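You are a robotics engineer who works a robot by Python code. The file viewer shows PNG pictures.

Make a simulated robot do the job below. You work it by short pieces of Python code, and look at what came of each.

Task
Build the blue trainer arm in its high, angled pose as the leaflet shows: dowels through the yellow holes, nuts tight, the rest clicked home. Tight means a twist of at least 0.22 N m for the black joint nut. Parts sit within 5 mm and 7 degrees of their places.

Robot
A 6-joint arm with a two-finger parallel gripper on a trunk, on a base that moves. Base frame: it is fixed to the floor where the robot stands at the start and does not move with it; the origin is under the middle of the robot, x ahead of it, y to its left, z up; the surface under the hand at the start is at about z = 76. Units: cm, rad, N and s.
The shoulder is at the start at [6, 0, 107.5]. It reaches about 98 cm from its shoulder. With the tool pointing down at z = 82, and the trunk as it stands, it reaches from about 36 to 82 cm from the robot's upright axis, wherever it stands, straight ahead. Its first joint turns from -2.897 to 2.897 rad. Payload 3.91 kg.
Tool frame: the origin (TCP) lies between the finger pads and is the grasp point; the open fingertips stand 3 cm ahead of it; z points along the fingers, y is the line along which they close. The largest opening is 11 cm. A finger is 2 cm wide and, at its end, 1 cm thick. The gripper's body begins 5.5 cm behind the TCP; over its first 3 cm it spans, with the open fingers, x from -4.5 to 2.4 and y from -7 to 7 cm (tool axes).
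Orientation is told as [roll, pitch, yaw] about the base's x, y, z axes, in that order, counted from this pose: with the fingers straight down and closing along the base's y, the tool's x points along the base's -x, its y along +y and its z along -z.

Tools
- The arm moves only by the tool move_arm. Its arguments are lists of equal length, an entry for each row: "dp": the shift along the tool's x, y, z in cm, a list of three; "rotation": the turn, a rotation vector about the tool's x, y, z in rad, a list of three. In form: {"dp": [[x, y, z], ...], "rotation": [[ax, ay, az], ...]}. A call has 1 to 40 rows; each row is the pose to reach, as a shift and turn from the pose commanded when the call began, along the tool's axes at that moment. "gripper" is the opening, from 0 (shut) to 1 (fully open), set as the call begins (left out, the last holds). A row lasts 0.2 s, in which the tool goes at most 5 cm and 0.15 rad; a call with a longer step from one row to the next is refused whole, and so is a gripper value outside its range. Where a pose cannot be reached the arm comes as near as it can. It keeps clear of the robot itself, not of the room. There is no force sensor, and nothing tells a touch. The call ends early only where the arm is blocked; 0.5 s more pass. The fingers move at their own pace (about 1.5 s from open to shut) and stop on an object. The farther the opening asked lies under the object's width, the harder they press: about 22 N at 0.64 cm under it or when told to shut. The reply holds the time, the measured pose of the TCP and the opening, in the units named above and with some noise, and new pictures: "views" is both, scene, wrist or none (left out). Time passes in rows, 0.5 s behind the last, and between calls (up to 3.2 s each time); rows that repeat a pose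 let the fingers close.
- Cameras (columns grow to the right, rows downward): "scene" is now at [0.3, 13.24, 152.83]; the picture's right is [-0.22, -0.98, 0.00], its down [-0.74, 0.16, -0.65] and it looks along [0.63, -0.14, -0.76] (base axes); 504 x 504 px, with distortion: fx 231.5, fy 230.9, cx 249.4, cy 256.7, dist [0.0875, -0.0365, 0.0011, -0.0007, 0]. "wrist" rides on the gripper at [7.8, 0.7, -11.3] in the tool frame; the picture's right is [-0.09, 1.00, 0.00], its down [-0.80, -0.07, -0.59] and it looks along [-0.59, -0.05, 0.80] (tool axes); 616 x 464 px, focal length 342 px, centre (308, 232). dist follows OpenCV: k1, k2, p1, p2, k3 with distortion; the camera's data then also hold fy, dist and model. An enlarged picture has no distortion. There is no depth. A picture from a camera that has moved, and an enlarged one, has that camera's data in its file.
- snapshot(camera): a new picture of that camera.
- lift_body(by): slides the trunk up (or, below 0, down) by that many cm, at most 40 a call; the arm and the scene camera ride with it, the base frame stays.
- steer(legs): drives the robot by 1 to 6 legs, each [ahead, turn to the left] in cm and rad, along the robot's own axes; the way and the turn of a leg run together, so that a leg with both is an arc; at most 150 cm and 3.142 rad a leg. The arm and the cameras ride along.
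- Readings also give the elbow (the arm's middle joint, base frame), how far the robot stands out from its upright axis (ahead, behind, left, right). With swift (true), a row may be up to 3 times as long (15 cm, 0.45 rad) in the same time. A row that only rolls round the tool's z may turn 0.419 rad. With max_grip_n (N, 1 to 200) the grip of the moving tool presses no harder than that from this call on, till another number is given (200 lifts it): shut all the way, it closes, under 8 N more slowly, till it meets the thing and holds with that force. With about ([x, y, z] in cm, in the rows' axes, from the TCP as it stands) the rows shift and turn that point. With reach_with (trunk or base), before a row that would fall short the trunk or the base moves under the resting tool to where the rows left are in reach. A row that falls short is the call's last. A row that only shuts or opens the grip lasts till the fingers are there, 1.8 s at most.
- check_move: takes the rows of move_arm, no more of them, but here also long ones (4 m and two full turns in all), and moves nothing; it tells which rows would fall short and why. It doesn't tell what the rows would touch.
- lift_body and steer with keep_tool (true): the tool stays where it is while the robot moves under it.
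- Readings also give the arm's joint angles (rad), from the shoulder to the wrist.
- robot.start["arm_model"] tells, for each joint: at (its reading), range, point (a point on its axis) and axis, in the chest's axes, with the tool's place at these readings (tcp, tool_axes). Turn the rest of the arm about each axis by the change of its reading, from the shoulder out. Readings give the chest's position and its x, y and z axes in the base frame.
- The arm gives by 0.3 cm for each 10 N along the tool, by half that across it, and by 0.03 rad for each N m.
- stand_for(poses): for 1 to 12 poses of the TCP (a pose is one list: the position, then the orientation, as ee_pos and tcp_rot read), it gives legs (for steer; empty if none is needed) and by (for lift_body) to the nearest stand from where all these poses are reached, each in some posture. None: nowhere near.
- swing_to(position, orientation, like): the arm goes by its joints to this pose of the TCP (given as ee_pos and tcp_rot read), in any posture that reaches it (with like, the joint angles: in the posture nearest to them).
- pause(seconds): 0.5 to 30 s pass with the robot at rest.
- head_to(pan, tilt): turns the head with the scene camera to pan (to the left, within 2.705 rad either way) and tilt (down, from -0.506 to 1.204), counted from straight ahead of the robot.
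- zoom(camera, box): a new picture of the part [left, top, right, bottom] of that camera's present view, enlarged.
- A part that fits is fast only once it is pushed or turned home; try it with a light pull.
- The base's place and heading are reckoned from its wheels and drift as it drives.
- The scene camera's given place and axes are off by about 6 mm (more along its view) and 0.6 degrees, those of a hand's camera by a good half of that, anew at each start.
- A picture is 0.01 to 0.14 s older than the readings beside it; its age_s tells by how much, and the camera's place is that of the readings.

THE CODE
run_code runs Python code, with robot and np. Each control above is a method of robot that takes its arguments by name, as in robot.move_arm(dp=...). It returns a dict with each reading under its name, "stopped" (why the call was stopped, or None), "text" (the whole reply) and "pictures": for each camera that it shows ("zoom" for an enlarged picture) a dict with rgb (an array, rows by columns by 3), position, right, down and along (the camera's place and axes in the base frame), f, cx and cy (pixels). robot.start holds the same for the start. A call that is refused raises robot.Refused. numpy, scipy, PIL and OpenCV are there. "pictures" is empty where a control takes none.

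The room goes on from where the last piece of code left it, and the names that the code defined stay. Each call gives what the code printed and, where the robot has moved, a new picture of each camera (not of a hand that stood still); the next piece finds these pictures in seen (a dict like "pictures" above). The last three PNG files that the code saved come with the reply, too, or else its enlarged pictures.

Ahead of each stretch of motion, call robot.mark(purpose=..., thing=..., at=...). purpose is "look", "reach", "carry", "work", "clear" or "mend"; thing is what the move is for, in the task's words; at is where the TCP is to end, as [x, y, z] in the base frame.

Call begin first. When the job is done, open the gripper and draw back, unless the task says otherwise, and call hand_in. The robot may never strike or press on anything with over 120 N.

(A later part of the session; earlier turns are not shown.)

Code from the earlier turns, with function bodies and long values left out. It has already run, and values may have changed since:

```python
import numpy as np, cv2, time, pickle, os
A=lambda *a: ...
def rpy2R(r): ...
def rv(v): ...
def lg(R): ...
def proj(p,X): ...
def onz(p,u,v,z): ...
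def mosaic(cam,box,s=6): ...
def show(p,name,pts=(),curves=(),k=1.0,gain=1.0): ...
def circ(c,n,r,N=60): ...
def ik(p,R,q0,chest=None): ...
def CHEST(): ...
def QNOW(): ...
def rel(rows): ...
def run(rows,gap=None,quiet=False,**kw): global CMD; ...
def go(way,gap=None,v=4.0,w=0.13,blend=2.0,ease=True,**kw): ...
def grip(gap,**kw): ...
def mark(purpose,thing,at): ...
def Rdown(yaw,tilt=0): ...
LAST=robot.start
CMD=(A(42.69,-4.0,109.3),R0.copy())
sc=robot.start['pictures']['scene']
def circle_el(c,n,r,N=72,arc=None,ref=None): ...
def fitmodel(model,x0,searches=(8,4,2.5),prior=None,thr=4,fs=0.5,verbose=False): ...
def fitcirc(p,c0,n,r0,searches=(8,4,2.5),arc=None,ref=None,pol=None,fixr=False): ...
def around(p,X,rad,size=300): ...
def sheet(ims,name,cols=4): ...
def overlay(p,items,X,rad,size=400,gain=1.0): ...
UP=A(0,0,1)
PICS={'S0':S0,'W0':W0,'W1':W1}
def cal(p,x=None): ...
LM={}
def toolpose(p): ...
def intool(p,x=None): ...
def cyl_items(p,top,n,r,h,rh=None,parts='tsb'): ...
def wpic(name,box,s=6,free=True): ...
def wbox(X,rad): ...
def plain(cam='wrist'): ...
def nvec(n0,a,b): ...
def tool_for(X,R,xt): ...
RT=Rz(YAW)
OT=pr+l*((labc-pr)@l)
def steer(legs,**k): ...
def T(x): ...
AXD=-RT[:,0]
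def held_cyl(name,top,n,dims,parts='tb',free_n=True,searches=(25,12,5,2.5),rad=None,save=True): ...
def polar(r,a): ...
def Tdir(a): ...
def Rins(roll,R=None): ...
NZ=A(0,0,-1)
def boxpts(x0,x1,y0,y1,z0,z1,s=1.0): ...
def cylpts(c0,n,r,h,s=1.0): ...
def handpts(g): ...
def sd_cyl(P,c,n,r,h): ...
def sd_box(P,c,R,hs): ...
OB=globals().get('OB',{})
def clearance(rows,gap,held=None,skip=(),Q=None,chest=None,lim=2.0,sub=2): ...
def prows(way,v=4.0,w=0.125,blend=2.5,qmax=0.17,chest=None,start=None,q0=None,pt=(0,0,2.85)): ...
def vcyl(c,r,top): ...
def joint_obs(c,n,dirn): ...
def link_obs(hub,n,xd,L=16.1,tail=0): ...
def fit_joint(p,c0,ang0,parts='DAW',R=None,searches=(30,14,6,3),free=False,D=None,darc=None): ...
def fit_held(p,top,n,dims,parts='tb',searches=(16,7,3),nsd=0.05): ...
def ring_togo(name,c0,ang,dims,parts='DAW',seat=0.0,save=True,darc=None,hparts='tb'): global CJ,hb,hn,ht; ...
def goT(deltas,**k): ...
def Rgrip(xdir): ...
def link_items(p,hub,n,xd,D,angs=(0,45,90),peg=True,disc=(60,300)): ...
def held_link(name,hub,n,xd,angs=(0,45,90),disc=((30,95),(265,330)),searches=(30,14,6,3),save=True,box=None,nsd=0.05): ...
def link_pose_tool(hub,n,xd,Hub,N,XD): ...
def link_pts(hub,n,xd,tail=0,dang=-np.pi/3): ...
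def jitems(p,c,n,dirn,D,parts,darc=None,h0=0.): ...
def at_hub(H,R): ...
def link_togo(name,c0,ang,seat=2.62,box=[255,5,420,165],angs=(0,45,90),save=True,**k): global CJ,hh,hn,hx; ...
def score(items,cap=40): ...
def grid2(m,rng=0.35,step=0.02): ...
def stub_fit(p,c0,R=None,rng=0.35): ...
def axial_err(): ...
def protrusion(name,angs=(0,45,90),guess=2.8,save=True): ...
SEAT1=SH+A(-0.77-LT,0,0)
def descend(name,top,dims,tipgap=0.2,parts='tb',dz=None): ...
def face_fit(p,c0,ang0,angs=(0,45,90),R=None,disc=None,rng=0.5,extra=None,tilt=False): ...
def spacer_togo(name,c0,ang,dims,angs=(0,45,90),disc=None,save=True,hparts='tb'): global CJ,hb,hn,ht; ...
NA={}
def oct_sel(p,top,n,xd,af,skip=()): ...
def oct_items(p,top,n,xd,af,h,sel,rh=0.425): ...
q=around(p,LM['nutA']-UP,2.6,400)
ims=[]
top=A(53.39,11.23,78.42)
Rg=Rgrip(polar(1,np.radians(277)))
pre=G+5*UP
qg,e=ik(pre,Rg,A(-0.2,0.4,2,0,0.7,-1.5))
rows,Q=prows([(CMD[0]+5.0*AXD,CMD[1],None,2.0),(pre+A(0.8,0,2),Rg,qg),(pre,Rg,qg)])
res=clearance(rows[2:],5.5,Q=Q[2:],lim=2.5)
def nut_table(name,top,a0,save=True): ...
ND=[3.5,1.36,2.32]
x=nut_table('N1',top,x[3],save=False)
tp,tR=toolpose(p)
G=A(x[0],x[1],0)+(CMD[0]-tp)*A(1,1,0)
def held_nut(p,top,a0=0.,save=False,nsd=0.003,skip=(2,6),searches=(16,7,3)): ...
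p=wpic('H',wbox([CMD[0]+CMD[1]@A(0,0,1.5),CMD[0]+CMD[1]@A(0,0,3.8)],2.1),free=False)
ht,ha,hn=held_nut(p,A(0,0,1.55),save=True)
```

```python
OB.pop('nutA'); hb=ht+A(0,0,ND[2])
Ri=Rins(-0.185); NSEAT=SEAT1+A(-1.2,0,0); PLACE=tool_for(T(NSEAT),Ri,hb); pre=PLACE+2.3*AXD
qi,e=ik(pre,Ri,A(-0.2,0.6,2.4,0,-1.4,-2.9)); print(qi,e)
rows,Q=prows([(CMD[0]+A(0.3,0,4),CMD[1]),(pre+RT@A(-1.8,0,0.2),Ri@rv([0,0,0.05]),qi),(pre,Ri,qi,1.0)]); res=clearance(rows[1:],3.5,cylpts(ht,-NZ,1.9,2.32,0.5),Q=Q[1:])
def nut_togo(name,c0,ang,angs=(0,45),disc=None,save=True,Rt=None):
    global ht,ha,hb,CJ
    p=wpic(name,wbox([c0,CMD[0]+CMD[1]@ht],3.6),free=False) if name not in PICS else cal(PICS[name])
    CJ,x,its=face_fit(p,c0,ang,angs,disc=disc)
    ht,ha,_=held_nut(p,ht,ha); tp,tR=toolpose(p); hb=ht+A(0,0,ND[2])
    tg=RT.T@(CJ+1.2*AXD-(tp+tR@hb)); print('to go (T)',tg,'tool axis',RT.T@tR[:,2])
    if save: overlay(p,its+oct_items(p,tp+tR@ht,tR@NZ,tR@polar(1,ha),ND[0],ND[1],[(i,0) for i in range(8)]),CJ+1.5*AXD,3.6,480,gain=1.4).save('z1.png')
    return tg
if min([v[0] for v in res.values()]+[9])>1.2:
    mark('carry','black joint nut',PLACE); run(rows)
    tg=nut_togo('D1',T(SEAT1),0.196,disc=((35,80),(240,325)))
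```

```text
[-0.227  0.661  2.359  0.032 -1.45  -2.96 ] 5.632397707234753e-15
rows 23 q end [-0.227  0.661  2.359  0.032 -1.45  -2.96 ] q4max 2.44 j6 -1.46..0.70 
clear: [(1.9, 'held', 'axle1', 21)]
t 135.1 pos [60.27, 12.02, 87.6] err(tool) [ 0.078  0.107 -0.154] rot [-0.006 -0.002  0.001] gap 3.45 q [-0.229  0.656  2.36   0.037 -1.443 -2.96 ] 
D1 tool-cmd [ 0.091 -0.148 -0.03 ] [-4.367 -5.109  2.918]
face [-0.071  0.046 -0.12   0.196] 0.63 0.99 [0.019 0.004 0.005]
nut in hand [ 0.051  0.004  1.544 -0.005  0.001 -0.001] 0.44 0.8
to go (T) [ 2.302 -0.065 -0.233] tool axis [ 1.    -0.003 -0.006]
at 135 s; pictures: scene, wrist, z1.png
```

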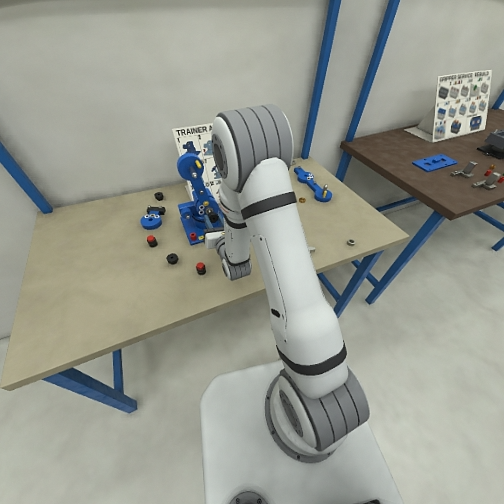

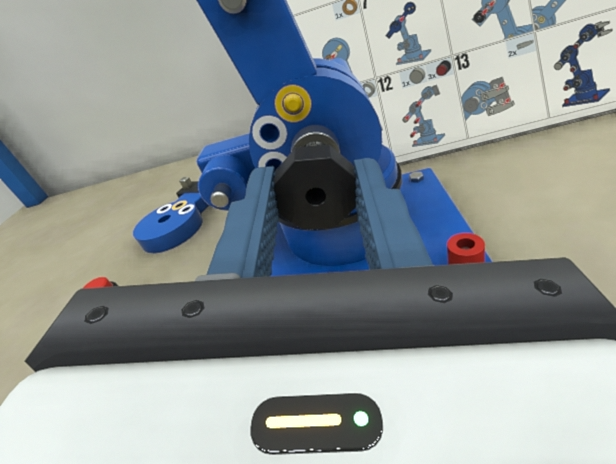

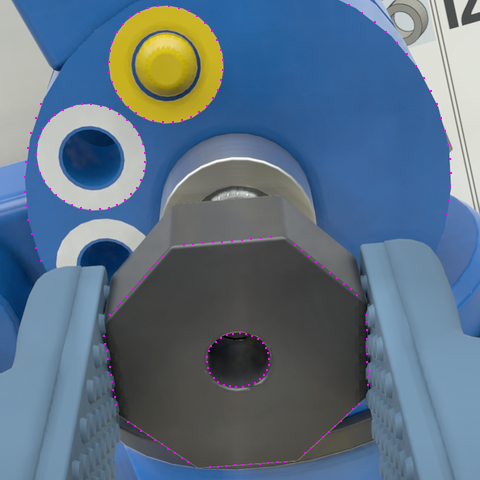

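```python
s=tg[0]-1.05
goT([(s*k,-0.09,-0.2) for k in [0.1,0.45,0.8,1.0]])
tg=nut_togo('D2',CJ,0.196,disc=((35,70),(250,325)))
```

```text
t 136.4 pos [61.57, 12.38, 87.48] err(tool) [ 0.122 -0.093 -0.06 ] rot [-0.006 -0.002  0.003] gap 3.45 q [-0.223  0.672  2.321  0.031 -1.419 -2.958] 
D2 tool-cmd [ 0.174 -0.076  0.151] [-3.587 -4.74   4.216]
face [ 0.127 -0.03   0.091  0.197] 0.56 0.93 [0.017 0.004 0.005]
nut in hand [ 0.026  0.004  1.591 -0.006 -0.005 -0.001] 0.38 0.79
to go (T) [0.949 0.074 0.012] tool axis [ 1.    -0.003 -0.005]
at 136 s; pictures: scene, wrist, z1.png
```

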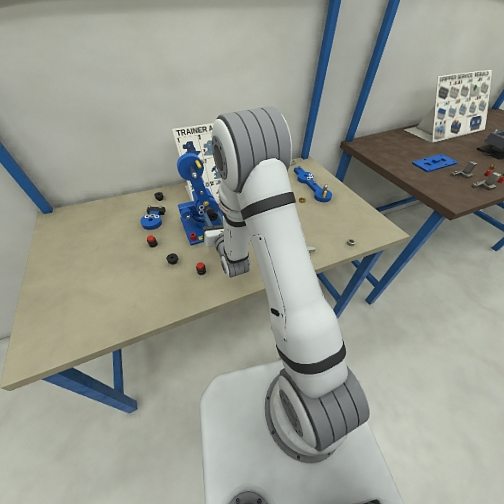

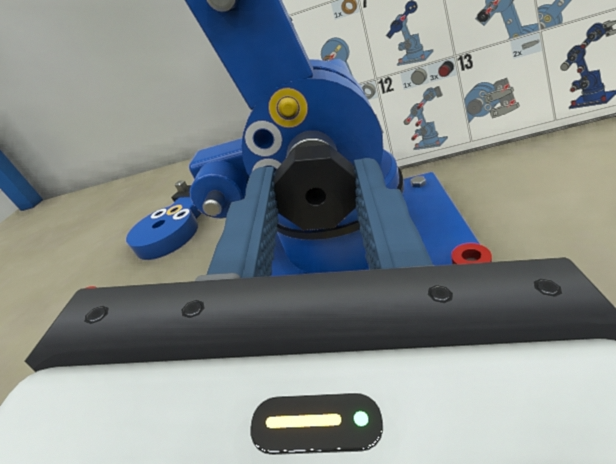

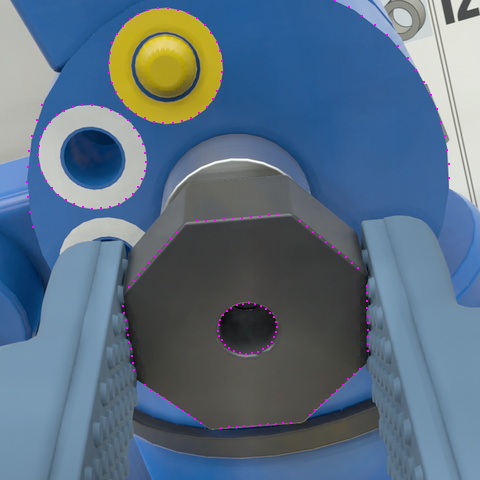

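```python
mark('work','black joint nut',CMD[0]+RT@tg)
goT([(s,0.05,0.0) for s in [0.1,0.3,0.5,0.65]]); axial_err()
tg=nut_togo('D3',CJ,0.196,disc=((35,70),(250,325)))
```

```text
t 137.4 pos [61.95, 12.4, 87.37] err(tool) [ 0.033  0.03  -0.334] rot [-0.005 -0.001  0.005] gap 3.47 q [-0.227  0.675  2.307  0.035 -1.41  -2.958] 
 short by 0.12 / 0.33
D3 tool-cmd [ 0.139 -0.113 -0.12 ] [-3.295 -2.911  4.729]
face [-0.024 -0.023 -0.051  0.195] 0.62 0.96 [0.018 0.005 0.006]
nut in hand [ 0.038  0.003  1.602 -0.008 -0.004 -0.   ] 0.43 0.86
to go (T) [ 0.535 -0.041 -0.03 ] tool axis [ 1.    -0.003 -0.003]
at 137 s; pictures: scene, wrist, z1.png
```

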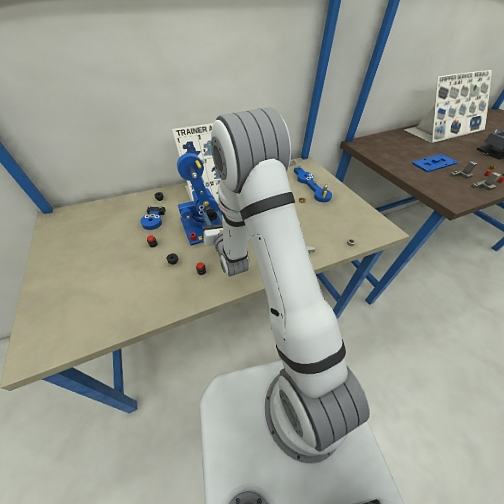

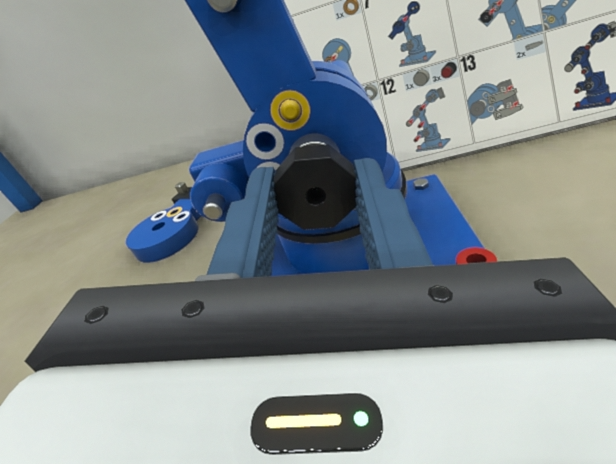

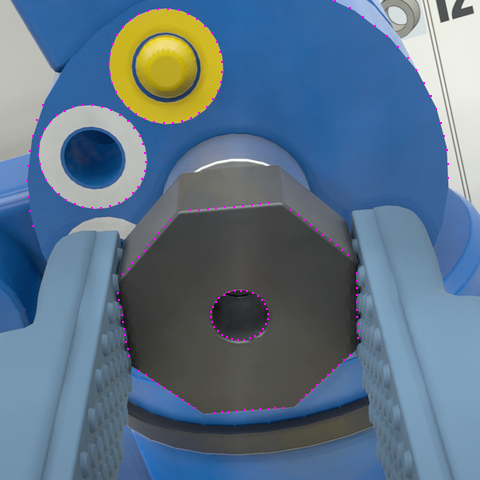

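```python
def roll(ang,step=0.25,gap=None,lead=0,**kw):
    n=max(1,int(np.ceil(abs(ang)/step))); s=np.r_[0.5,np.ones(max(n-1,0)),0.5] if n>1 else np.ones(1); s=np.cumsum(s)/s.sum()
    p0,R=CMD; return run([(p0,R)]*lead+[(p0,R@rv([0,0,ang*k])) for k in s],gap=gap,**kw)
def twist():
    p=dict(robot.zoom(camera='wrist',box=[260,100,363,177])['pictures']['zoom'],cam='wrist'); tp,tR=toolpose(p)
    a=-lg(CMD[1].T@tR)[2]; b=-lg(CMD[1].T@rpy2R(LAST['tcp_rot']))[2]; print(' lag %.4f / %.4f'%(a,b),'short %.2f / %.2f'%((CMD[0]-tp)@RT[:,0],(CMD[0]-A(LAST['ee_pos']))@RT[:,0]),'gap',LAST['finger_gap']); return (a+b)/2
rows=[(CMD[0],CMD[1]@rv([0,0,a])) for a in np.linspace(0,2.36,10)]; clearance(rows,3.5,lim=2.0,skip=('stack1','axle1'))
roll(2.356); twist()
p=wpic('D4',[200,20,440,240],4,free=False); show(p,'z1.png',k=0.6,gain=1.4)
```

```text
clear: [(0.7, 'cam', 'table', 9)]
t 140.0 pos [62.04, 12.39, 87.57] err(tool) [-0.152 -0.181 -0.247] rot [-0.004 -0.003  0.001] gap 3.43 q [-0.223  0.675  2.307  0.026 -1.41  -0.602] 
 lag -0.0030 / -0.0008 short 0.22 / 0.25 gap 3.43
D4 tool-cmd [-0.293 -0.2   -0.221] [-0.631 -3.909  3.   ]
at 140 s; pictures: scene, wrist, z1.png
```

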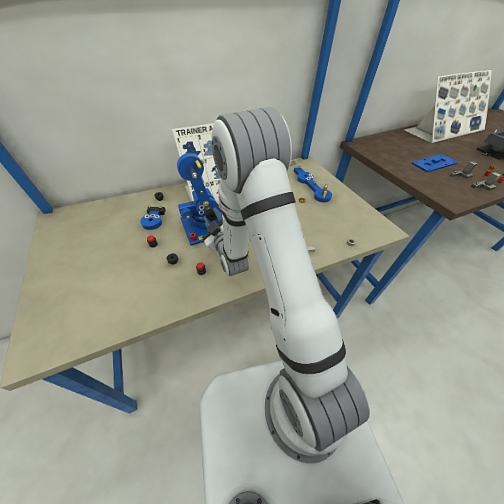

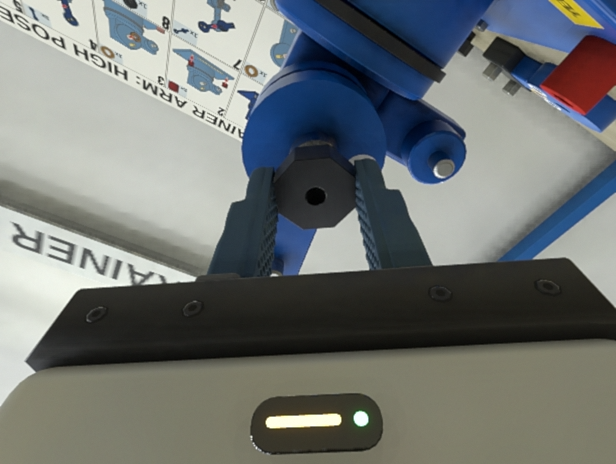

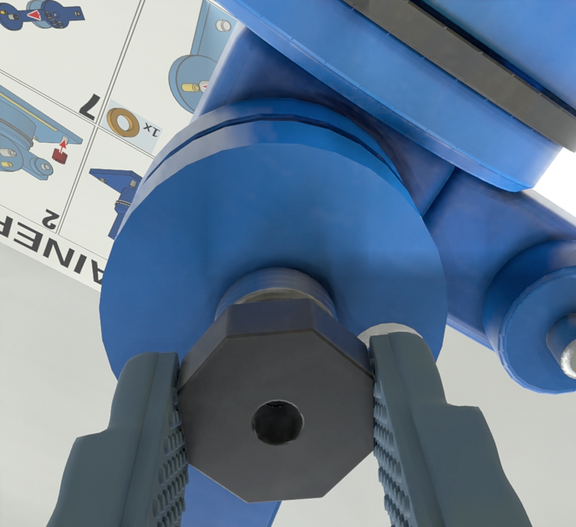

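```python
def nut_depth(name,c0,arcs=None,save=True,bar=0.196):
    """nut's distance from its seat, by the hub's rim (any roll of the hand)"""
    global ht,ha
    p=wpic(name,wbox([c0,CMD[0]+CMD[1]@ht],3.9),free=False) if name not in PICS else cal(PICS[name]); tp,tR=toolpose(p)
    u=tR[:,0]; ab=np.degrees(np.arctan2(np.cross(AXD,u)@Tdir(bar),u@Tdir(bar)))
    t=np.arange(-78,79,3.); t=t[np.abs((t-ab+180)%360-180)>32]; o=np.cos(np.radians(t))[:,None]*u+np.sin(np.radians(t))[:,None]*np.cross(AXD,u); o-=np.outer(o@AXD,AXD)
    m=lambda x:[(p,(c0+RT@x+3.8*o,np.cross(AXD,o),o))]
    ht,ha,_=held_nut(p,ht,ha); nb=tp+tR@(ht+A(0,0,ND[2])); lat=RT.T@(nb-c0)
    x,info=fitmodel(m,[0,lat[1],lat[2]],searches=(22,10,4,2.5),prior=lambda x:A(x[0]/1,(x[1]-lat[1])/0.1,(x[2]-lat[2])/0.1)*0.3)
    tg=RT.T@(c0+RT@x+1.2*AXD-nb); print('rim',x,info['rms'],info['inl'],'to go',tg)
    if save: overlay(p,m(x),c0+AXD,3.9,400,gain=1.4).save('z1.png')
    return tg
print(nut_depth('D3',T(SEAT1)))
tg=nut_depth('D5',T(SEAT1))
goT([(-0.3,0,0),(-0.5,0,0)]); twist()
tg=nut_depth('D6',T(SEAT1))
```

```text
nut in hand [ 0.038  0.003  1.602 -0.008 -0.004 -0.   ] 0.43 0.86
rim [ 0.093  0.001 -0.091] 0.66 0.94 to go [ 0.597 -0.034 -0.042]
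[ 0.597 -0.034 -0.042]
D5 tool-cmd [-0.293 -0.2   -0.221] [-0.631 -3.909  3.   ]
nut in hand [ 0.038  0.006  1.603 -0.    -0.002  0.   ] 0.62 0.77
rim [-0.054 -0.06   0.095] 0.53 0.86 to go [ 0.548 -0.023 -0.006]
t 140.5 pos [62.04, 12.39, 87.56] err(tool) [-0.143 -0.175  0.253] rot [-0.005 -0.004  0.003] gap 3.43 q [-0.223  0.674  2.309  0.026 -1.414 -0.602] 
 lag -0.0041 / -0.0028 short -0.28 / -0.25 gap 3.43
D6 tool-cmd [-0.291 -0.203  0.283] [-0.737 -4.67   4.088]
nut in hand [ 0.042  0.004  1.595 -0.005 -0.001  0.   ] 0.59 0.75
rim [-0.044 -0.06   0.099] 0.55 0.87 to go [ 0.563 -0.019 -0.002]
at 141 s; pictures: scene, wrist, z1.png
```

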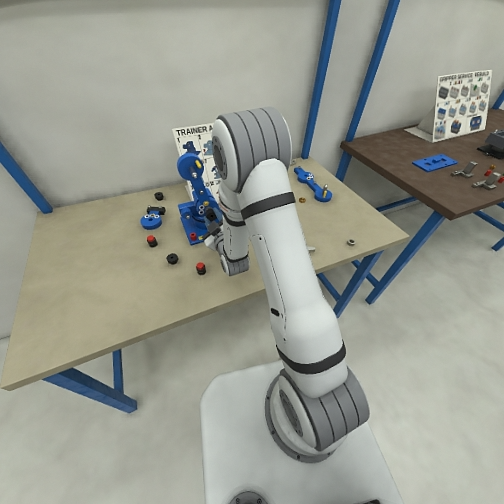

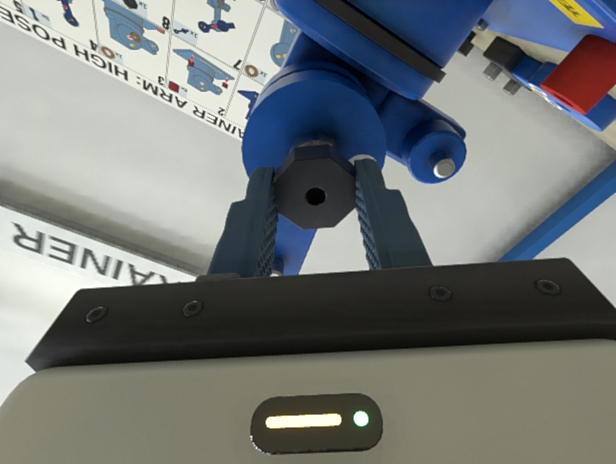

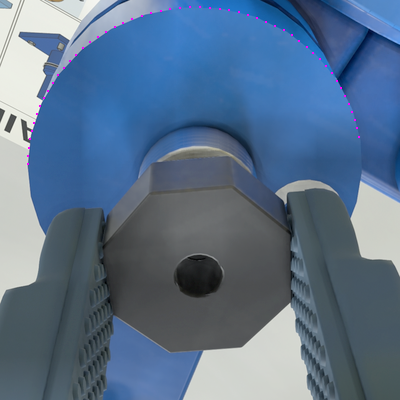

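```python
goT([(0.27,-0.03,0.12)],gap=4.9,quiet=True)
roll(-2.356,step=0.4,lead=1)
ha=0.
tg=nut_togo('D7',T(SEAT1),0.196,disc=((35,70),(250,325)))
print(nut_depth('D7',T(SEAT1),save=False))
```

```text
t 143.5 pos [62.01, 12.47, 87.52] err(tool) [ 0.047 -0.061 -0.031] rot [-0.005  0.001 -0.001] gap 4.93 q [-0.227  0.674  2.311  0.037 -1.415 -2.964] 
D7 tool-cmd [ 0.131 -0.243 -0.157] [-3.39  -0.337 -1.046]
face [-0.166  0.1    0.005  0.198] 0.57 0.94 [0.017 0.004 0.005]
nut in hand [-0.023  0.01   1.718 -0.003 -0.003 -0.001] 0.49 0.87
to go (T) [ 0.487 -0.035 -0.031] tool axis [ 1.    -0.003 -0.001]
nut in hand [-0.023  0.01   1.718 -0.003 -0.003 -0.001] 0.49 0.87
rim [-0.099  0.108 -0.006] 0.64 0.94 to go [ 0.555 -0.027 -0.042]
[ 0.555 -0.027 -0.042]
at 143 s; pictures: scene, wrist, z1.png
```

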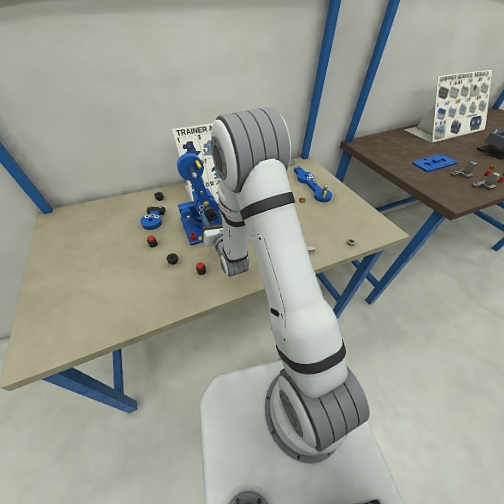

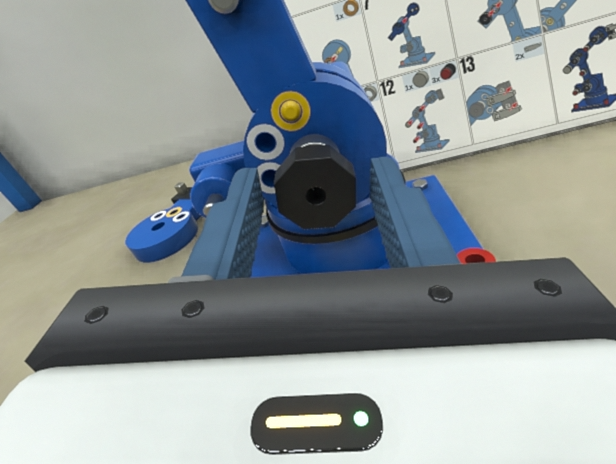

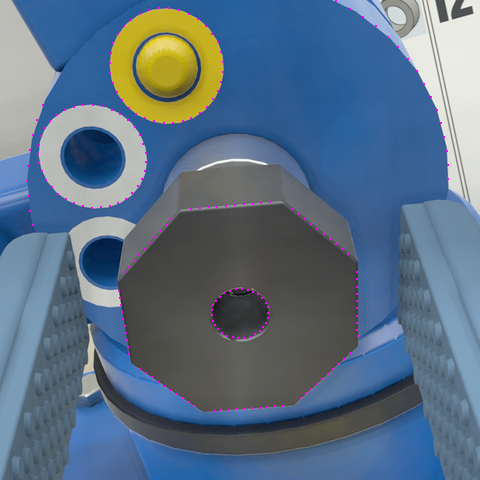

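```python
import io,contextlib
def quiet(f,*a,**k):
    with contextlib.redirect_stdout(io.StringIO()): return f(*a,**k)
def stroke(c0,bar,ang=2.356,angs=(0,45),disc=((35,70),(250,325)),F=12,name='E'):
    """from open fingers at the wound-back pose: close, turn, open, wind back, measure"""
    global ha,ht
    corr=A(ht[0]*0.6,ht[1]*0.6,(ht[2]-1.62)*0.6+0.03); corr=np.clip(corr,-0.15,0.15)
    run([(CMD[0]+CMD[1]@corr,CMD[1]@rv([0,0,ha if abs(ha)>0.03 else 0]))],gap=0,max_grip_n=F,quiet=True)
    grip(0,quiet=True) if LAST['finger_gap']>3.62 else None
    g0=LAST['finger_gap']; R0_=CMD[1].copy(); roll(ang,step=0.33,quiet=True); print('closed',g0,end=''); lag=twist(); g1=LAST['finger_gap']
    if lag>0.008 or g1>g0+0.06: return None
    grip(4.9,quiet=True); roll(-ang,step=0.41,quiet=True); ha=0.; PICS.pop(name,None)
    tg=quiet(nut_togo,name,c0,bar,angs,disc); print('  t',LAST['t'],'nut in tool',ht,'angle %.3f'%ha,'to go',tg); return tg
mark('work','black joint nut',CMD[0]+RT@A(0.5,0,0))
for i in range(7):
    tg=stroke(T(SEAT1),0.196)
    if tg is None or tg[0]<0.16 or abs(ha)>0.1: break
```

```text
closed 3.49 lag -0.0015 / 0.0002 short -0.03 / 0.05 gap 3.49
  t 150.2 nut in tool [-0.013  0.023  1.676] angle -0.000 to go [ 0.451 -0.047 -0.028]
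closed 3.47 lag 0.0038 / 0.0042 short 0.01 / 0.00 gap 3.47
  t 156.1 nut in tool [ 0.005 -0.035  1.6  ] angle -0.008 to go [ 0.385 -0.037 -0.019]
closed 3.48 lag -0.0024 / -0.0008 short -0.05 / -0.02 gap 3.47
  t 161.7 nut in tool [0.01  0.078 1.621] angle -0.001 to go [ 0.335 -0.036 -0.019]
closed 3.47 lag -0.0026 / -0.0008 short 0.08 / 0.07 gap 3.46
  t 167.9 nut in tool [-0.025 -0.059  1.65 ] angle -0.007 to go [ 0.297 -0.038 -0.029]
closed 3.49 lag -0.0029 / -0.0008 short 0.03 / 0.05 gap 3.49
  t 173.9 nut in tool [-0.027 -0.073  1.717] angle 0.001 to go [ 0.241 -0.05  -0.014]
closed 3.48 lag -0.0012 / -0.0008 short 0.11 / 0.08 gap 3.47
  t 179.7 nut in tool [0.074 0.116 1.708] angle 0.004 to go [ 0.2   -0.04  -0.033]
closed 3.49 lag -0.0035 / -0.0028 short 0.03 / 0.09 gap 3.5
  t 185.4 nut in tool [-0.031 -0.065  1.632] angle 0.003 to go [ 0.15  -0.038 -0.024]
at 185 s; pictures: scene, wrist, z1.png
```

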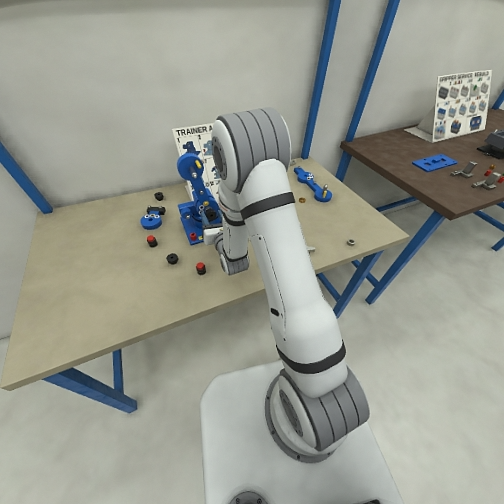

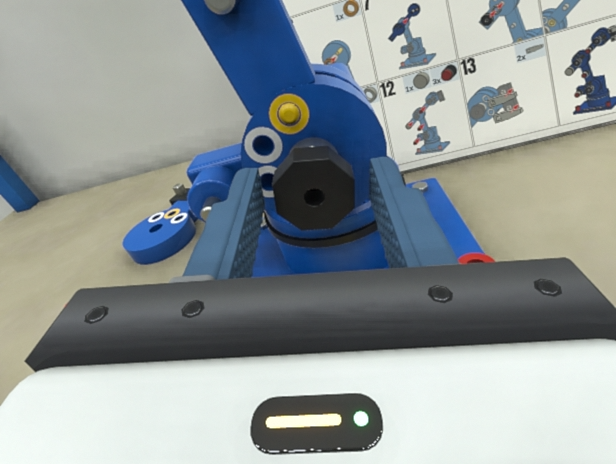

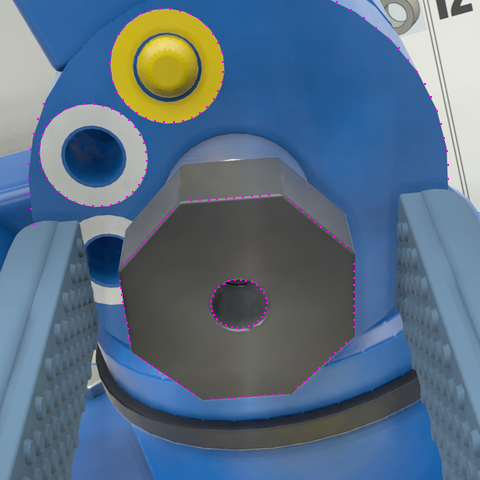

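```python
def nut_angle():
    p=wpic('H',wbox([CMD[0]+CMD[1]@A(0,0,1.6),CMD[0]+CMD[1]@A(0,0,3.0)],2.0),free=False); q=intool(p)
    a,b=grid2(lambda a,b:[(q,circle_el(A(a,b,ht[2]),NZ,0.44,N=30))],0.4,0.025); c=A(a,b,ht[2])
    a0=max(np.radians(np.arange(-22,22.1,1.)),key=lambda a:score(oct_items(q,c,NZ,polar(1,a),ND[0],ND[1],oct_sel(q,c,NZ,polar(1,a),ND[0],(2,6)),rh=None)))
    return held_nut(p,c,a0,save=True,searches=(8,4,2.5))[1]
def fine_stroke(c0,bar,segs,angs=(0,45),disc=((35,70),(250,325)),F=12,name='E',closed=False,done=0.):
    global ha,ht
    if not closed:
        corr=np.clip(A(ht[0]*0.5,ht[1]*0.3,(ht[2]-1.62)*0.6+0.03),-0.15,0.15)
        run([(CMD[0]+CMD[1]@corr,CMD[1]@rv([0,0,ha if abs(ha)>0.03 else 0]))],gap=0,max_grip_n=F,quiet=True)
        grip(0,quiet=True) if LAST['finger_gap']>3.62 else None
    for s in segs:
        roll(s,step=0.2,quiet=True); done+=s; print('turned %.2f'%done,end=''); lag=twist(); a=quiet(nut_angle); print('   slip %.3f'%a)
        if lag>0.007 or abs(a)>0.025 or LAST['finger_gap']>3.56: return None
    grip(4.9,quiet=True); roll(-done,step=0.41,quiet=True); ha=0.; PICS.pop(name,None)
    tg=quiet(nut_togo,name,c0,bar,angs,disc); print('  t',LAST['t'],'nut in tool',ht,'angle %.3f'%ha,'to go',tg); return tg
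for i in range(4):
    tg=fine_stroke(T(SEAT1),0.196,[0.589]*4 if i else [1.178]*2)
    if tg is None or abs(ha)>0.05: break
```

```text
turned 1.18 lag -0.0046 / -0.0048 short 0.07 / 0.01 gap 3.45
   slip -0.001
turned 2.36 lag -0.0013 / -0.0028 short 0.09 / -0.03 gap 3.45
   slip 0.001
  t 192.8 nut in tool [ 0.053 -0.034  1.637] angle 0.002 to go [ 0.102 -0.036 -0.023]
turned 0.59 lag -0.0005 / -0.0008 short 0.11 / 0.16 gap 3.48
   slip -0.001
turned 1.18 lag 0.0004 / 0.0012 short 0.15 / 0.14 gap 3.48
   slip 0.002
turned 1.77 lag -0.0000 / -0.0018 short 0.01 / 0.01 gap 3.48
   slip 0.002
turned 2.36 lag -0.0048 / -0.0038 short 0.00 / -0.00 gap 3.48
   slip 0.001
  t 201.3 nut in tool [-0.083 -0.071  1.584] angle 0.001 to go [ 0.042 -0.043 -0.011]
turned 0.59 lag -0.0074 / -0.0058 short 0.07 / -0.06 gap 3.48
   slip -0.002
turned 1.18 lag -0.0018 / -0.0008 short 0.01 / -0.06 gap 3.47
   slip -0.000
turned 1.77 lag -0.0027 / -0.0008 short 0.04 / -0.07 gap 3.48
   slip -0.003
turned 2.36 lag 0.0071 / 0.0092 short 0.03 / 0.07 gap 3.48
   slip -0.017
at 207 s; pictures: scene, wrist, z1.png
```

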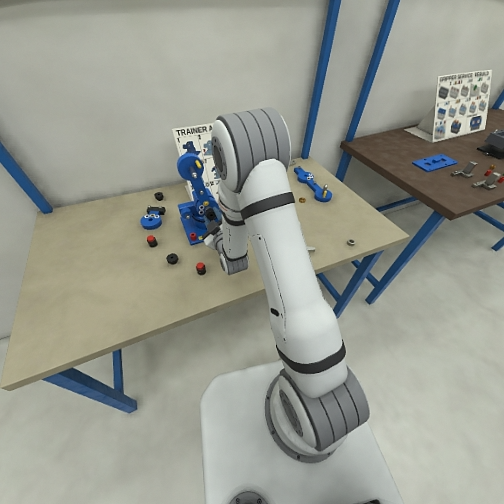

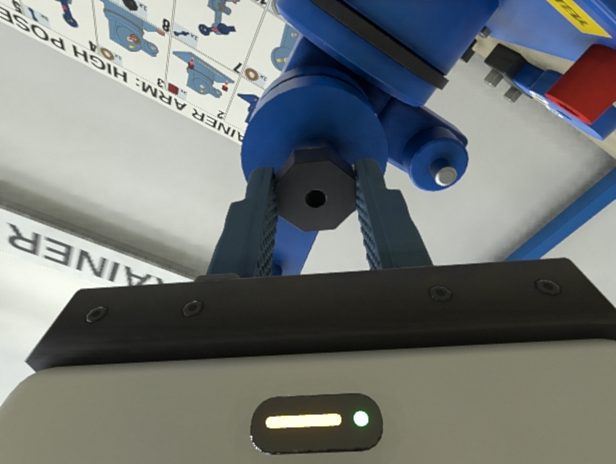

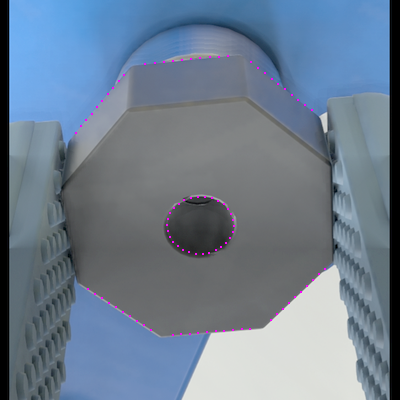

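```python
for s in [0.07,0.07]:
    roll(s,quiet=True); lag=twist(); a=quiet(nut_angle); print('   slip %.3f'%a, 'j7',QNOW()[5])
    if lag>0.016 or abs(a)>0.06: break
```

```text
lag 0.0106 / 0.0122 short 0.11 / 0.06 gap 3.52
   slip -0.043 j7 -0.548
 lag 0.0108 / 0.0122 short -0.01 / -0.12 gap 3.56
   slip -0.079 j7 -0.478
at 208 s; pictures: scene, wrist, z1.png
```

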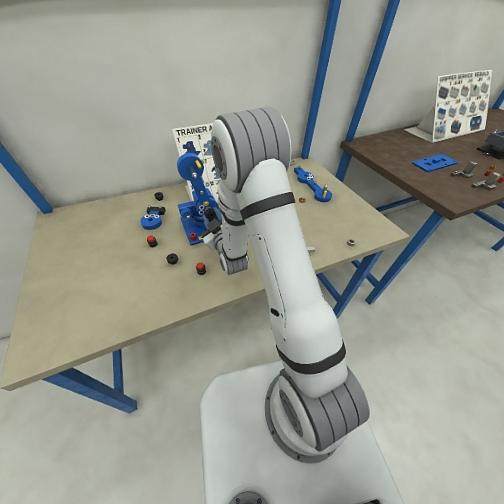

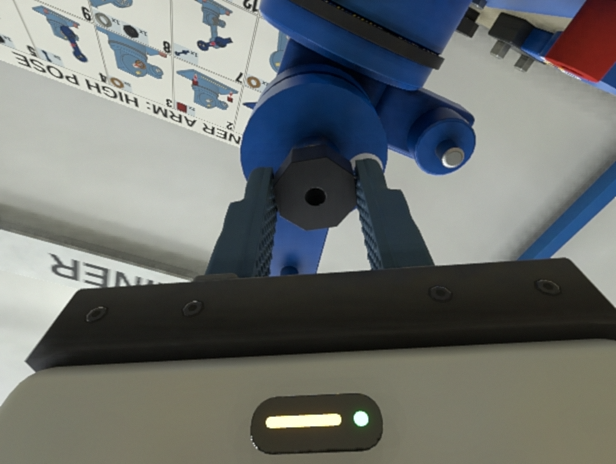

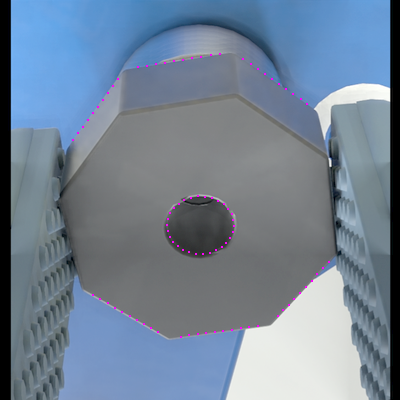

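```python
grip(0,max_grip_n=200,quiet=True); twist(); print('slip',quiet(nut_angle))
D_=mosaic('scene',[190,345,410,504],3); c=cal(D_); cp,cR=CHEST()
show(D_,'z1.png',curves=[circ(cp+A(5.99,0,z),UP,r_,90) for z,r_ in [(-16,9),(-24,11)]])
for z in [-16,-24]:
    print(z,[ (onz(cal(plain('scene')) if False else sc,*uv,107.54+z)-A(0.09,0.04,0)).round(1)[:2] for uv in [(218,376),(203,395),(205,490),(285,360),(368,430),(400,495)]])
```

```text
lag 0.0056 / 0.0052 short 0.04 / -0.11 gap 3.53
slip -0.08493195001959343
-16 [array([16.5, 17.2]), array([13.4, 21. ]), array([-1.4, 21.8]), array([16.4,  0.5]), array([  0. , -11.9]), array([ -9.7, -12.4])]
-24 [array([18.6, 17.7]), array([15.2, 22. ]), array([-1.7, 22.9]), array([18.5, -1.1]), array([  0. , -15.2]), array([-11. , -15.8])]
at 208 s; pictures: scene, wrist, z1.png
```

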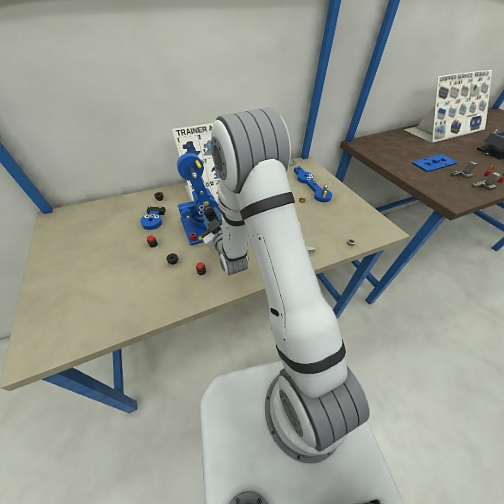

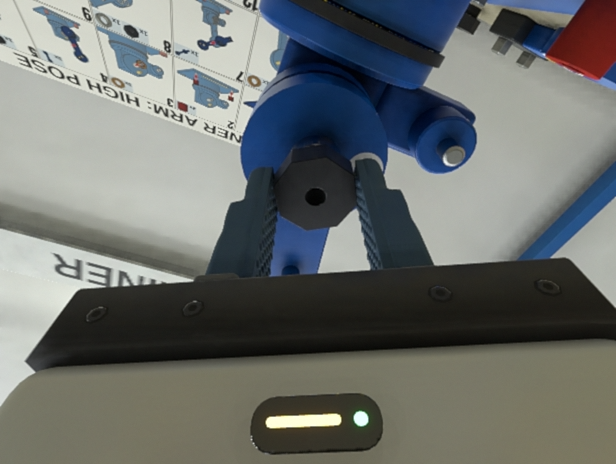

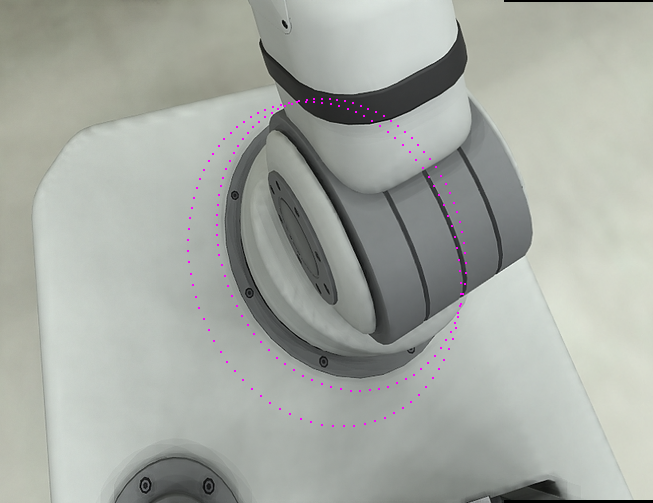

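```python
roll(0.06,quiet=True); twist(); print('slip',quiet(nut_angle),QNOW())
```

```text
lag 0.0099 / 0.0112 short 0.01 / -0.11 gap 3.53
slip -0.0867508280935299 [-0.227  0.677  2.293  0.035 -1.401 -0.419]
at 209 s; pictures: scene, wrist, z1.png
```

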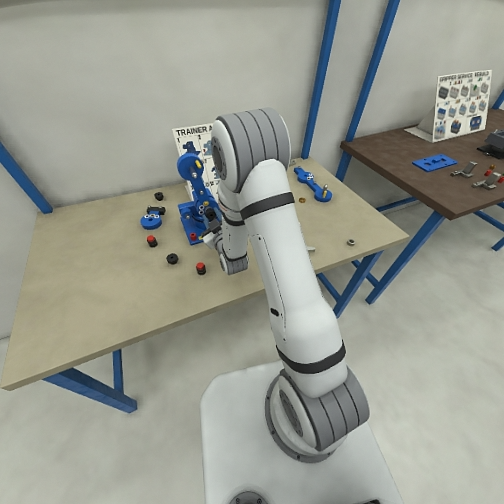

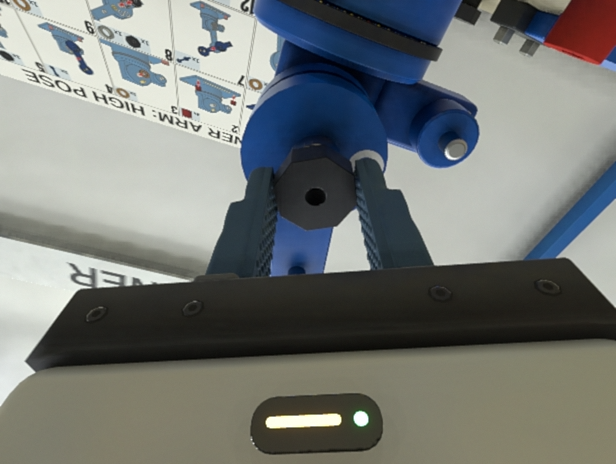

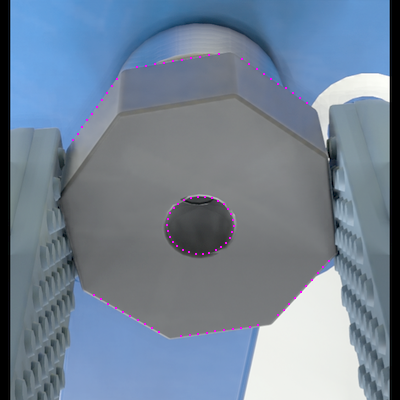

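```python
grip(4.9,quiet=True); roll(-(1.571+0.075),step=0.41,quiet=True); print('free',end=''); twist(); print(quiet(nut_angle))
grip(0,quiet=True); print('closed',end=''); twist(); print(quiet(nut_angle))
for s in [0.1]*6:
    roll(s,quiet=True); lag=twist(); a=quiet(nut_angle); print('   slip %.3f'%a, 'j7',QNOW()[5])
    if lag>0.018 or abs(a)>0.06: break
```

```text
free lag 0.0016 / 0.0032 short 0.00 / 0.11 gap 4.93
-0.025203434454606457
closed lag 0.0028 / 0.0032 short -0.02 / 0.08 gap 3.46
-0.022823210565579795
 lag 0.0203 / 0.0232 short 0.04 / 0.08 gap 3.46
   slip -0.025 j7 -1.974
at 213 s; pictures: scene, wrist, z1.png
```

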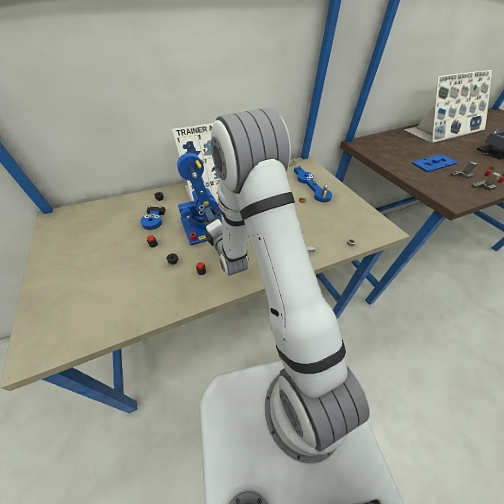

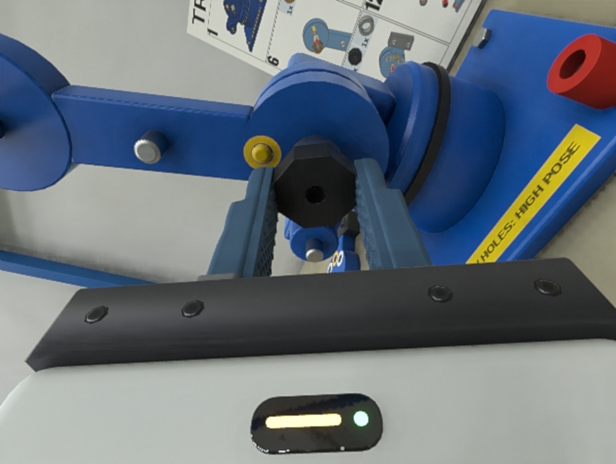

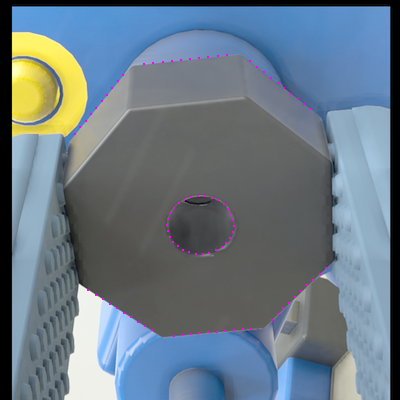

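```python
OB['stack1']=[('c',T(SEAT1),AXD,1.35,2.2),('c',T(SEAT1+A(-2.15,0,0)),AXD,1.9,1.4)]; OB.pop('axle1')
DW1=0.196; X1=Tdir(DW1); OB['L1']=link_obs(T(SEAT1),AXD,X1); DW2=DW1-np.pi/3
EL=RT.T@(T(SEAT1+A(-0.1,0,0))+16.15*X1-OT); OB['axle2']=joint_obs(T(EL),AXD,Tdir(DW2)); print('EL',EL)
mark('clear','black joint nut',CMD[0]+5*AXD)
grip(5.0,quiet=True)
S7c=cal(PICS['S7']); 
wB,_,_=fitcirc(cal(PICS['S6']),A(81.9,-20.2,76.85),UP,0.86); wC,_,_=fitcirc(cal(PICS['S6']),A(79.6,-28.2,76.85),UP,0.86); print(wB,wC); LM['wB']=wB; LM['wC']=wC
DX=4.5; ch=CHEST(); ch2=(ch[0]+A(DX,0,0),ch[1])
Rg=Rdown(-0.28+2.0); G=A(wB[0],wB[1],79.1); pre=G+6*UP; pre0=pre-A(DX,0,0)
qg,e=ik(pre0,Rg,A(0.3,1,0.6,0,1.4,-2)); print(qg,e,ik(G,Rg,qg,ch2))
rows,Q=prows([(CMD[0]+4.0*AXD+0.3*UP,CMD[1],None,2.0),(pre0+A(-4,3,4),Rg,qg),(pre0,Rg,qg)]); res=clearance(rows[1:],5.0,Q=Q[1:],lim=2.5)
```

```text
EL [ 1.653  3.206 26.116]
[ 82.218 -20.206  76.85 ] [ 79.87  -28.254  76.85 ]
[ 0.272  1.145  0.581  0.     1.415 -1.991] 1.507953793993217e-12 (array([ 0.272,  1.187,  0.66 ,  0.   ,  1.295, -1.991]), 2.511103832794401e-10)
rows 24 q end [ 0.272  1.145  0.581  0.     1.415 -1.991] q4max 2.40 j6 -1.43..1.42 
clear: [(0.7, 'finger', 'stack1', 0)]
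at 214 s; pictures: scene, wrist
```

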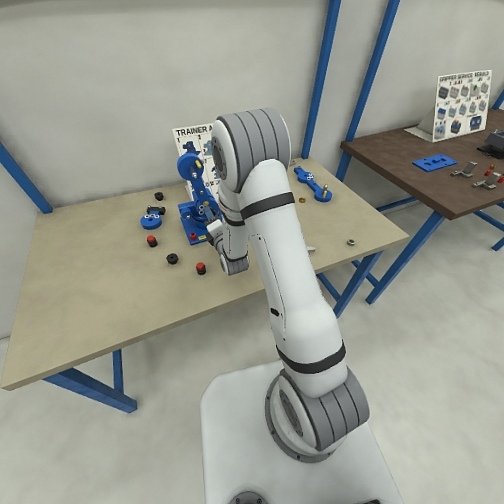

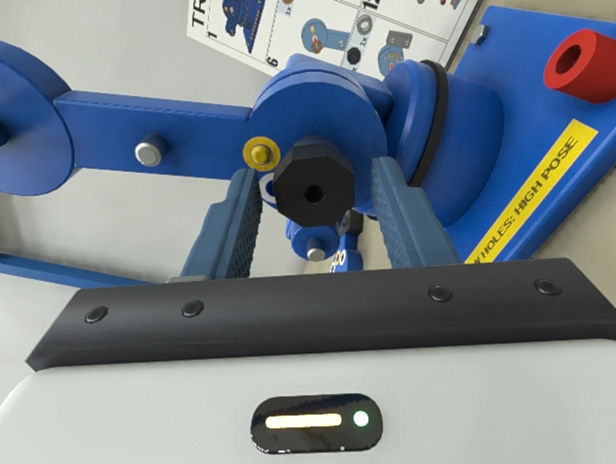

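```python
mark('reach','second brass washer',G)
run(rows,quiet=True)
S12=mosaic('scene',[135,135,300,285]); PICS['S12']=S12
steer([[DX,0]])
def table_fix(name,top,dims,parts='tb',save=True,rng=0.7):
    """round part at a known height"""
    p=wpic(name,wbox([top,top-dims[1]*UP],dims[0]+0.6),free=False); m=lambda a,b: cyl_items(p,top+A(a,b,0),UP,*dims,parts=parts)
    x,info=fitmodel(lambda x:m(*x),grid2(m,rng,0.03),searches=(7,3)); y=top+A(*x,0); tp,tR=toolpose(p); print(name,y,info['rms'],info['inl'])
    if save: overlay(p,m(*x),y-dims[1]/2*UP,dims[0]+0.9,300,gain=1.3).save('z1.png')
    return y,y-tp
WD=[1.50,0.77,0.872]
y,dv=table_fix('W50',wB,WD)
```

```text
t 220.1 pos [82.43, -20.36, 85.04] err(tool) [ 0.289  0.128 -0.003] rot [-0.006 -0.003  0.001] gap 5.05 q [ 0.278  1.152  0.569  0.002  1.428 -1.995] 
 base [4.19, 0.16, -0.0] chest [4.13, -0.04, 94.48]
W50 tool-cmd [ 0.132  0.021 -0.106] [-4.928 -5.899  0.769]
W50 [ 82.612 -19.915  76.85 ] 0.75 0.51
at 220 s; pictures: scene, wrist, z1.png
```

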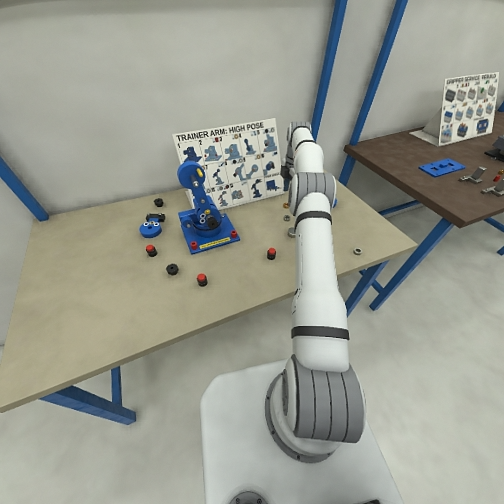

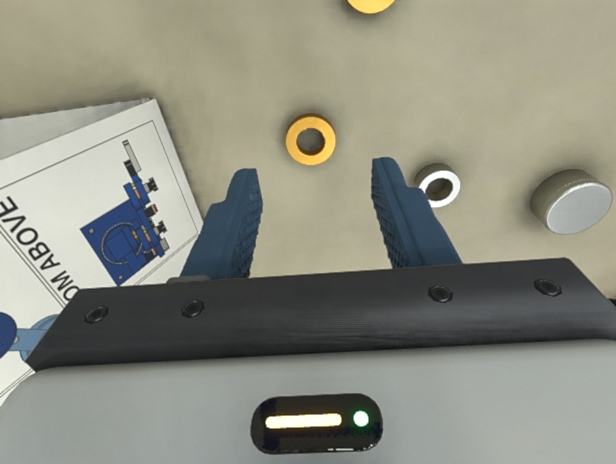

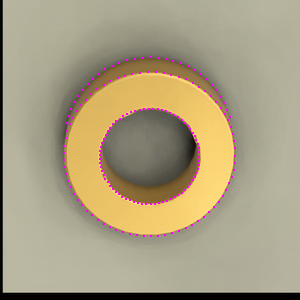

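```python
p=cal(PICS['W50']); x,info=fitmodel(lambda x:cyl_items(p,x,UP,*WD,parts='tb'),y,searches=(7,4,2.5)); tp,tR=toolpose(p); print(x,info['inl'])
dv=x-tp; G=CMD[0]+dv+2.47*UP; print(G)
go([(G+2*UP,CMD[1]),(G,CMD[1],1.2)],v=3)
ht,hn=held_cyl('H',A(0,0,2.4),NZ,WD,free_n=False)
```

```text
[ 82.616 -19.839  76.625] 0.68
[ 82.617 -19.705  78.989]
t 221.5 pos [82.26, -20.01, 79.0] err(tool) [ 0.249  0.398 -0.011] rot [-0.006 -0.005  0.001] gap 5.05 q [ 0.272  1.187  0.661  0.002  1.3   -1.991] 
H tool-cmd [ 0.124  0.13  -0.102] [-5.703 -7.011  2.607]
H top [ 0.071 -0.18   2.374] n [-0. -0. -1.] 0.69 0.83
at 222 s; pictures: scene, wrist, z1.png
```

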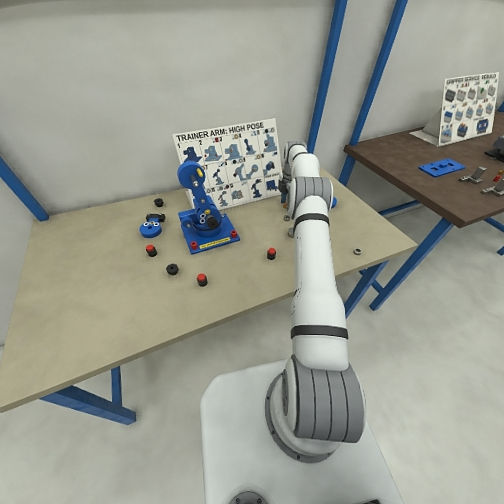

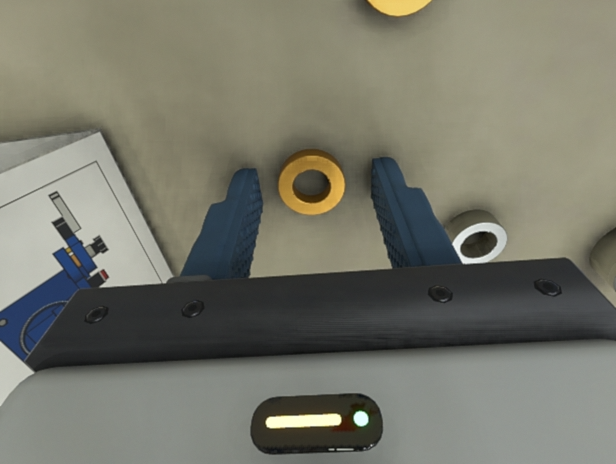

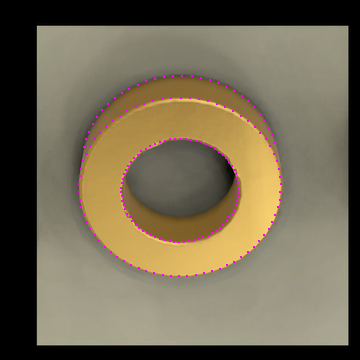

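```python
grip(0,quiet=True); OB.pop('wB')
ht,hn=held_cyl('H',A(0.07,0,2.37),NZ,WD,free_n=False,save=False); hb=ht-WD[1]*NZ
Ri=Rins(-1.12); PLACE=tool_for(T(EL),Ri,hb); pre=PLACE+7.0*AXD
mark('carry','second brass washer',PLACE)
go([(CMD[0]+3*UP,CMD[1]),(CMD[0]+A(-2,0,9),CMD[1])],v=3.5,quiet=True)
steer([[-5.0,0]])
qi,e=ik(pre,Ri,A(-0.3,0.1,2.4,0,-0.8,-2.0)); print(qi,e,ik(PLACE,Ri,qi))
rows,Q=prows([(pre+RT@A(-1.5,-3,-0.8),Ri,qi),(pre,Ri,qi,1.5)]); res=clearance(rows,2.9,cylpts(ht,-NZ,1.5,0.77,0.5),Q=Q)
print(Q[::3].round(2)); print(robot.check_move(**rel(rows))['text'])
```

```text
H tool-cmd [ 0.127  0.132 -0.101] [-6.718 -6.951  2.61 ]
H top [ 0.052 -0.004  2.383] n [-0. -0. -1.] 0.69 0.68
t 224.9 pos [75.26, -20.04, 88.05] err(tool) [0.347 0.253 0.026] rot [-0.005 -0.002  0.001] gap 2.87 q [ 0.281  1.031  0.731  0.002  1.386 -1.998] 
 base [-1.37, -0.05, 0.004] chest [-1.07, -0.07, 94.55]
[-0.321  0.192  2.406  0.148 -1.032 -2.098] 3.242890138391931e-14 (array([-0.299,  0.32 ,  2.204,  0.129, -0.957, -2.096]), 7.228431700952449e-13)
rows 20 q end [-0.321  0.192  2.406  0.148 -1.032 -2.098] q4max 2.44 j6 -1.05..1.35 
clear: all > 2
[[ 0.27  1.    0.78  0.    1.35 -1.99]
 [ 0.22  0.75  1.21  0.01  1.01 -2.  ]
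 [ 0.14  0.46  1.68  0.02  0.52 -2.01]
 [ 0.04  0.26  2.04  0.03  0.01 -2.02]
 [-0.08  0.16  2.29  0.03 -0.49 -2.03]
 [-0.21  0.17  2.44  0.05 -0.97 -2.05]
 [-0.31  0.19  2.41  0.14 -1.04 -2.09]]
every row is in reach
at 225 s; pictures: scene, wrist, 1156_zoom.png, 1157_zoom.png
```

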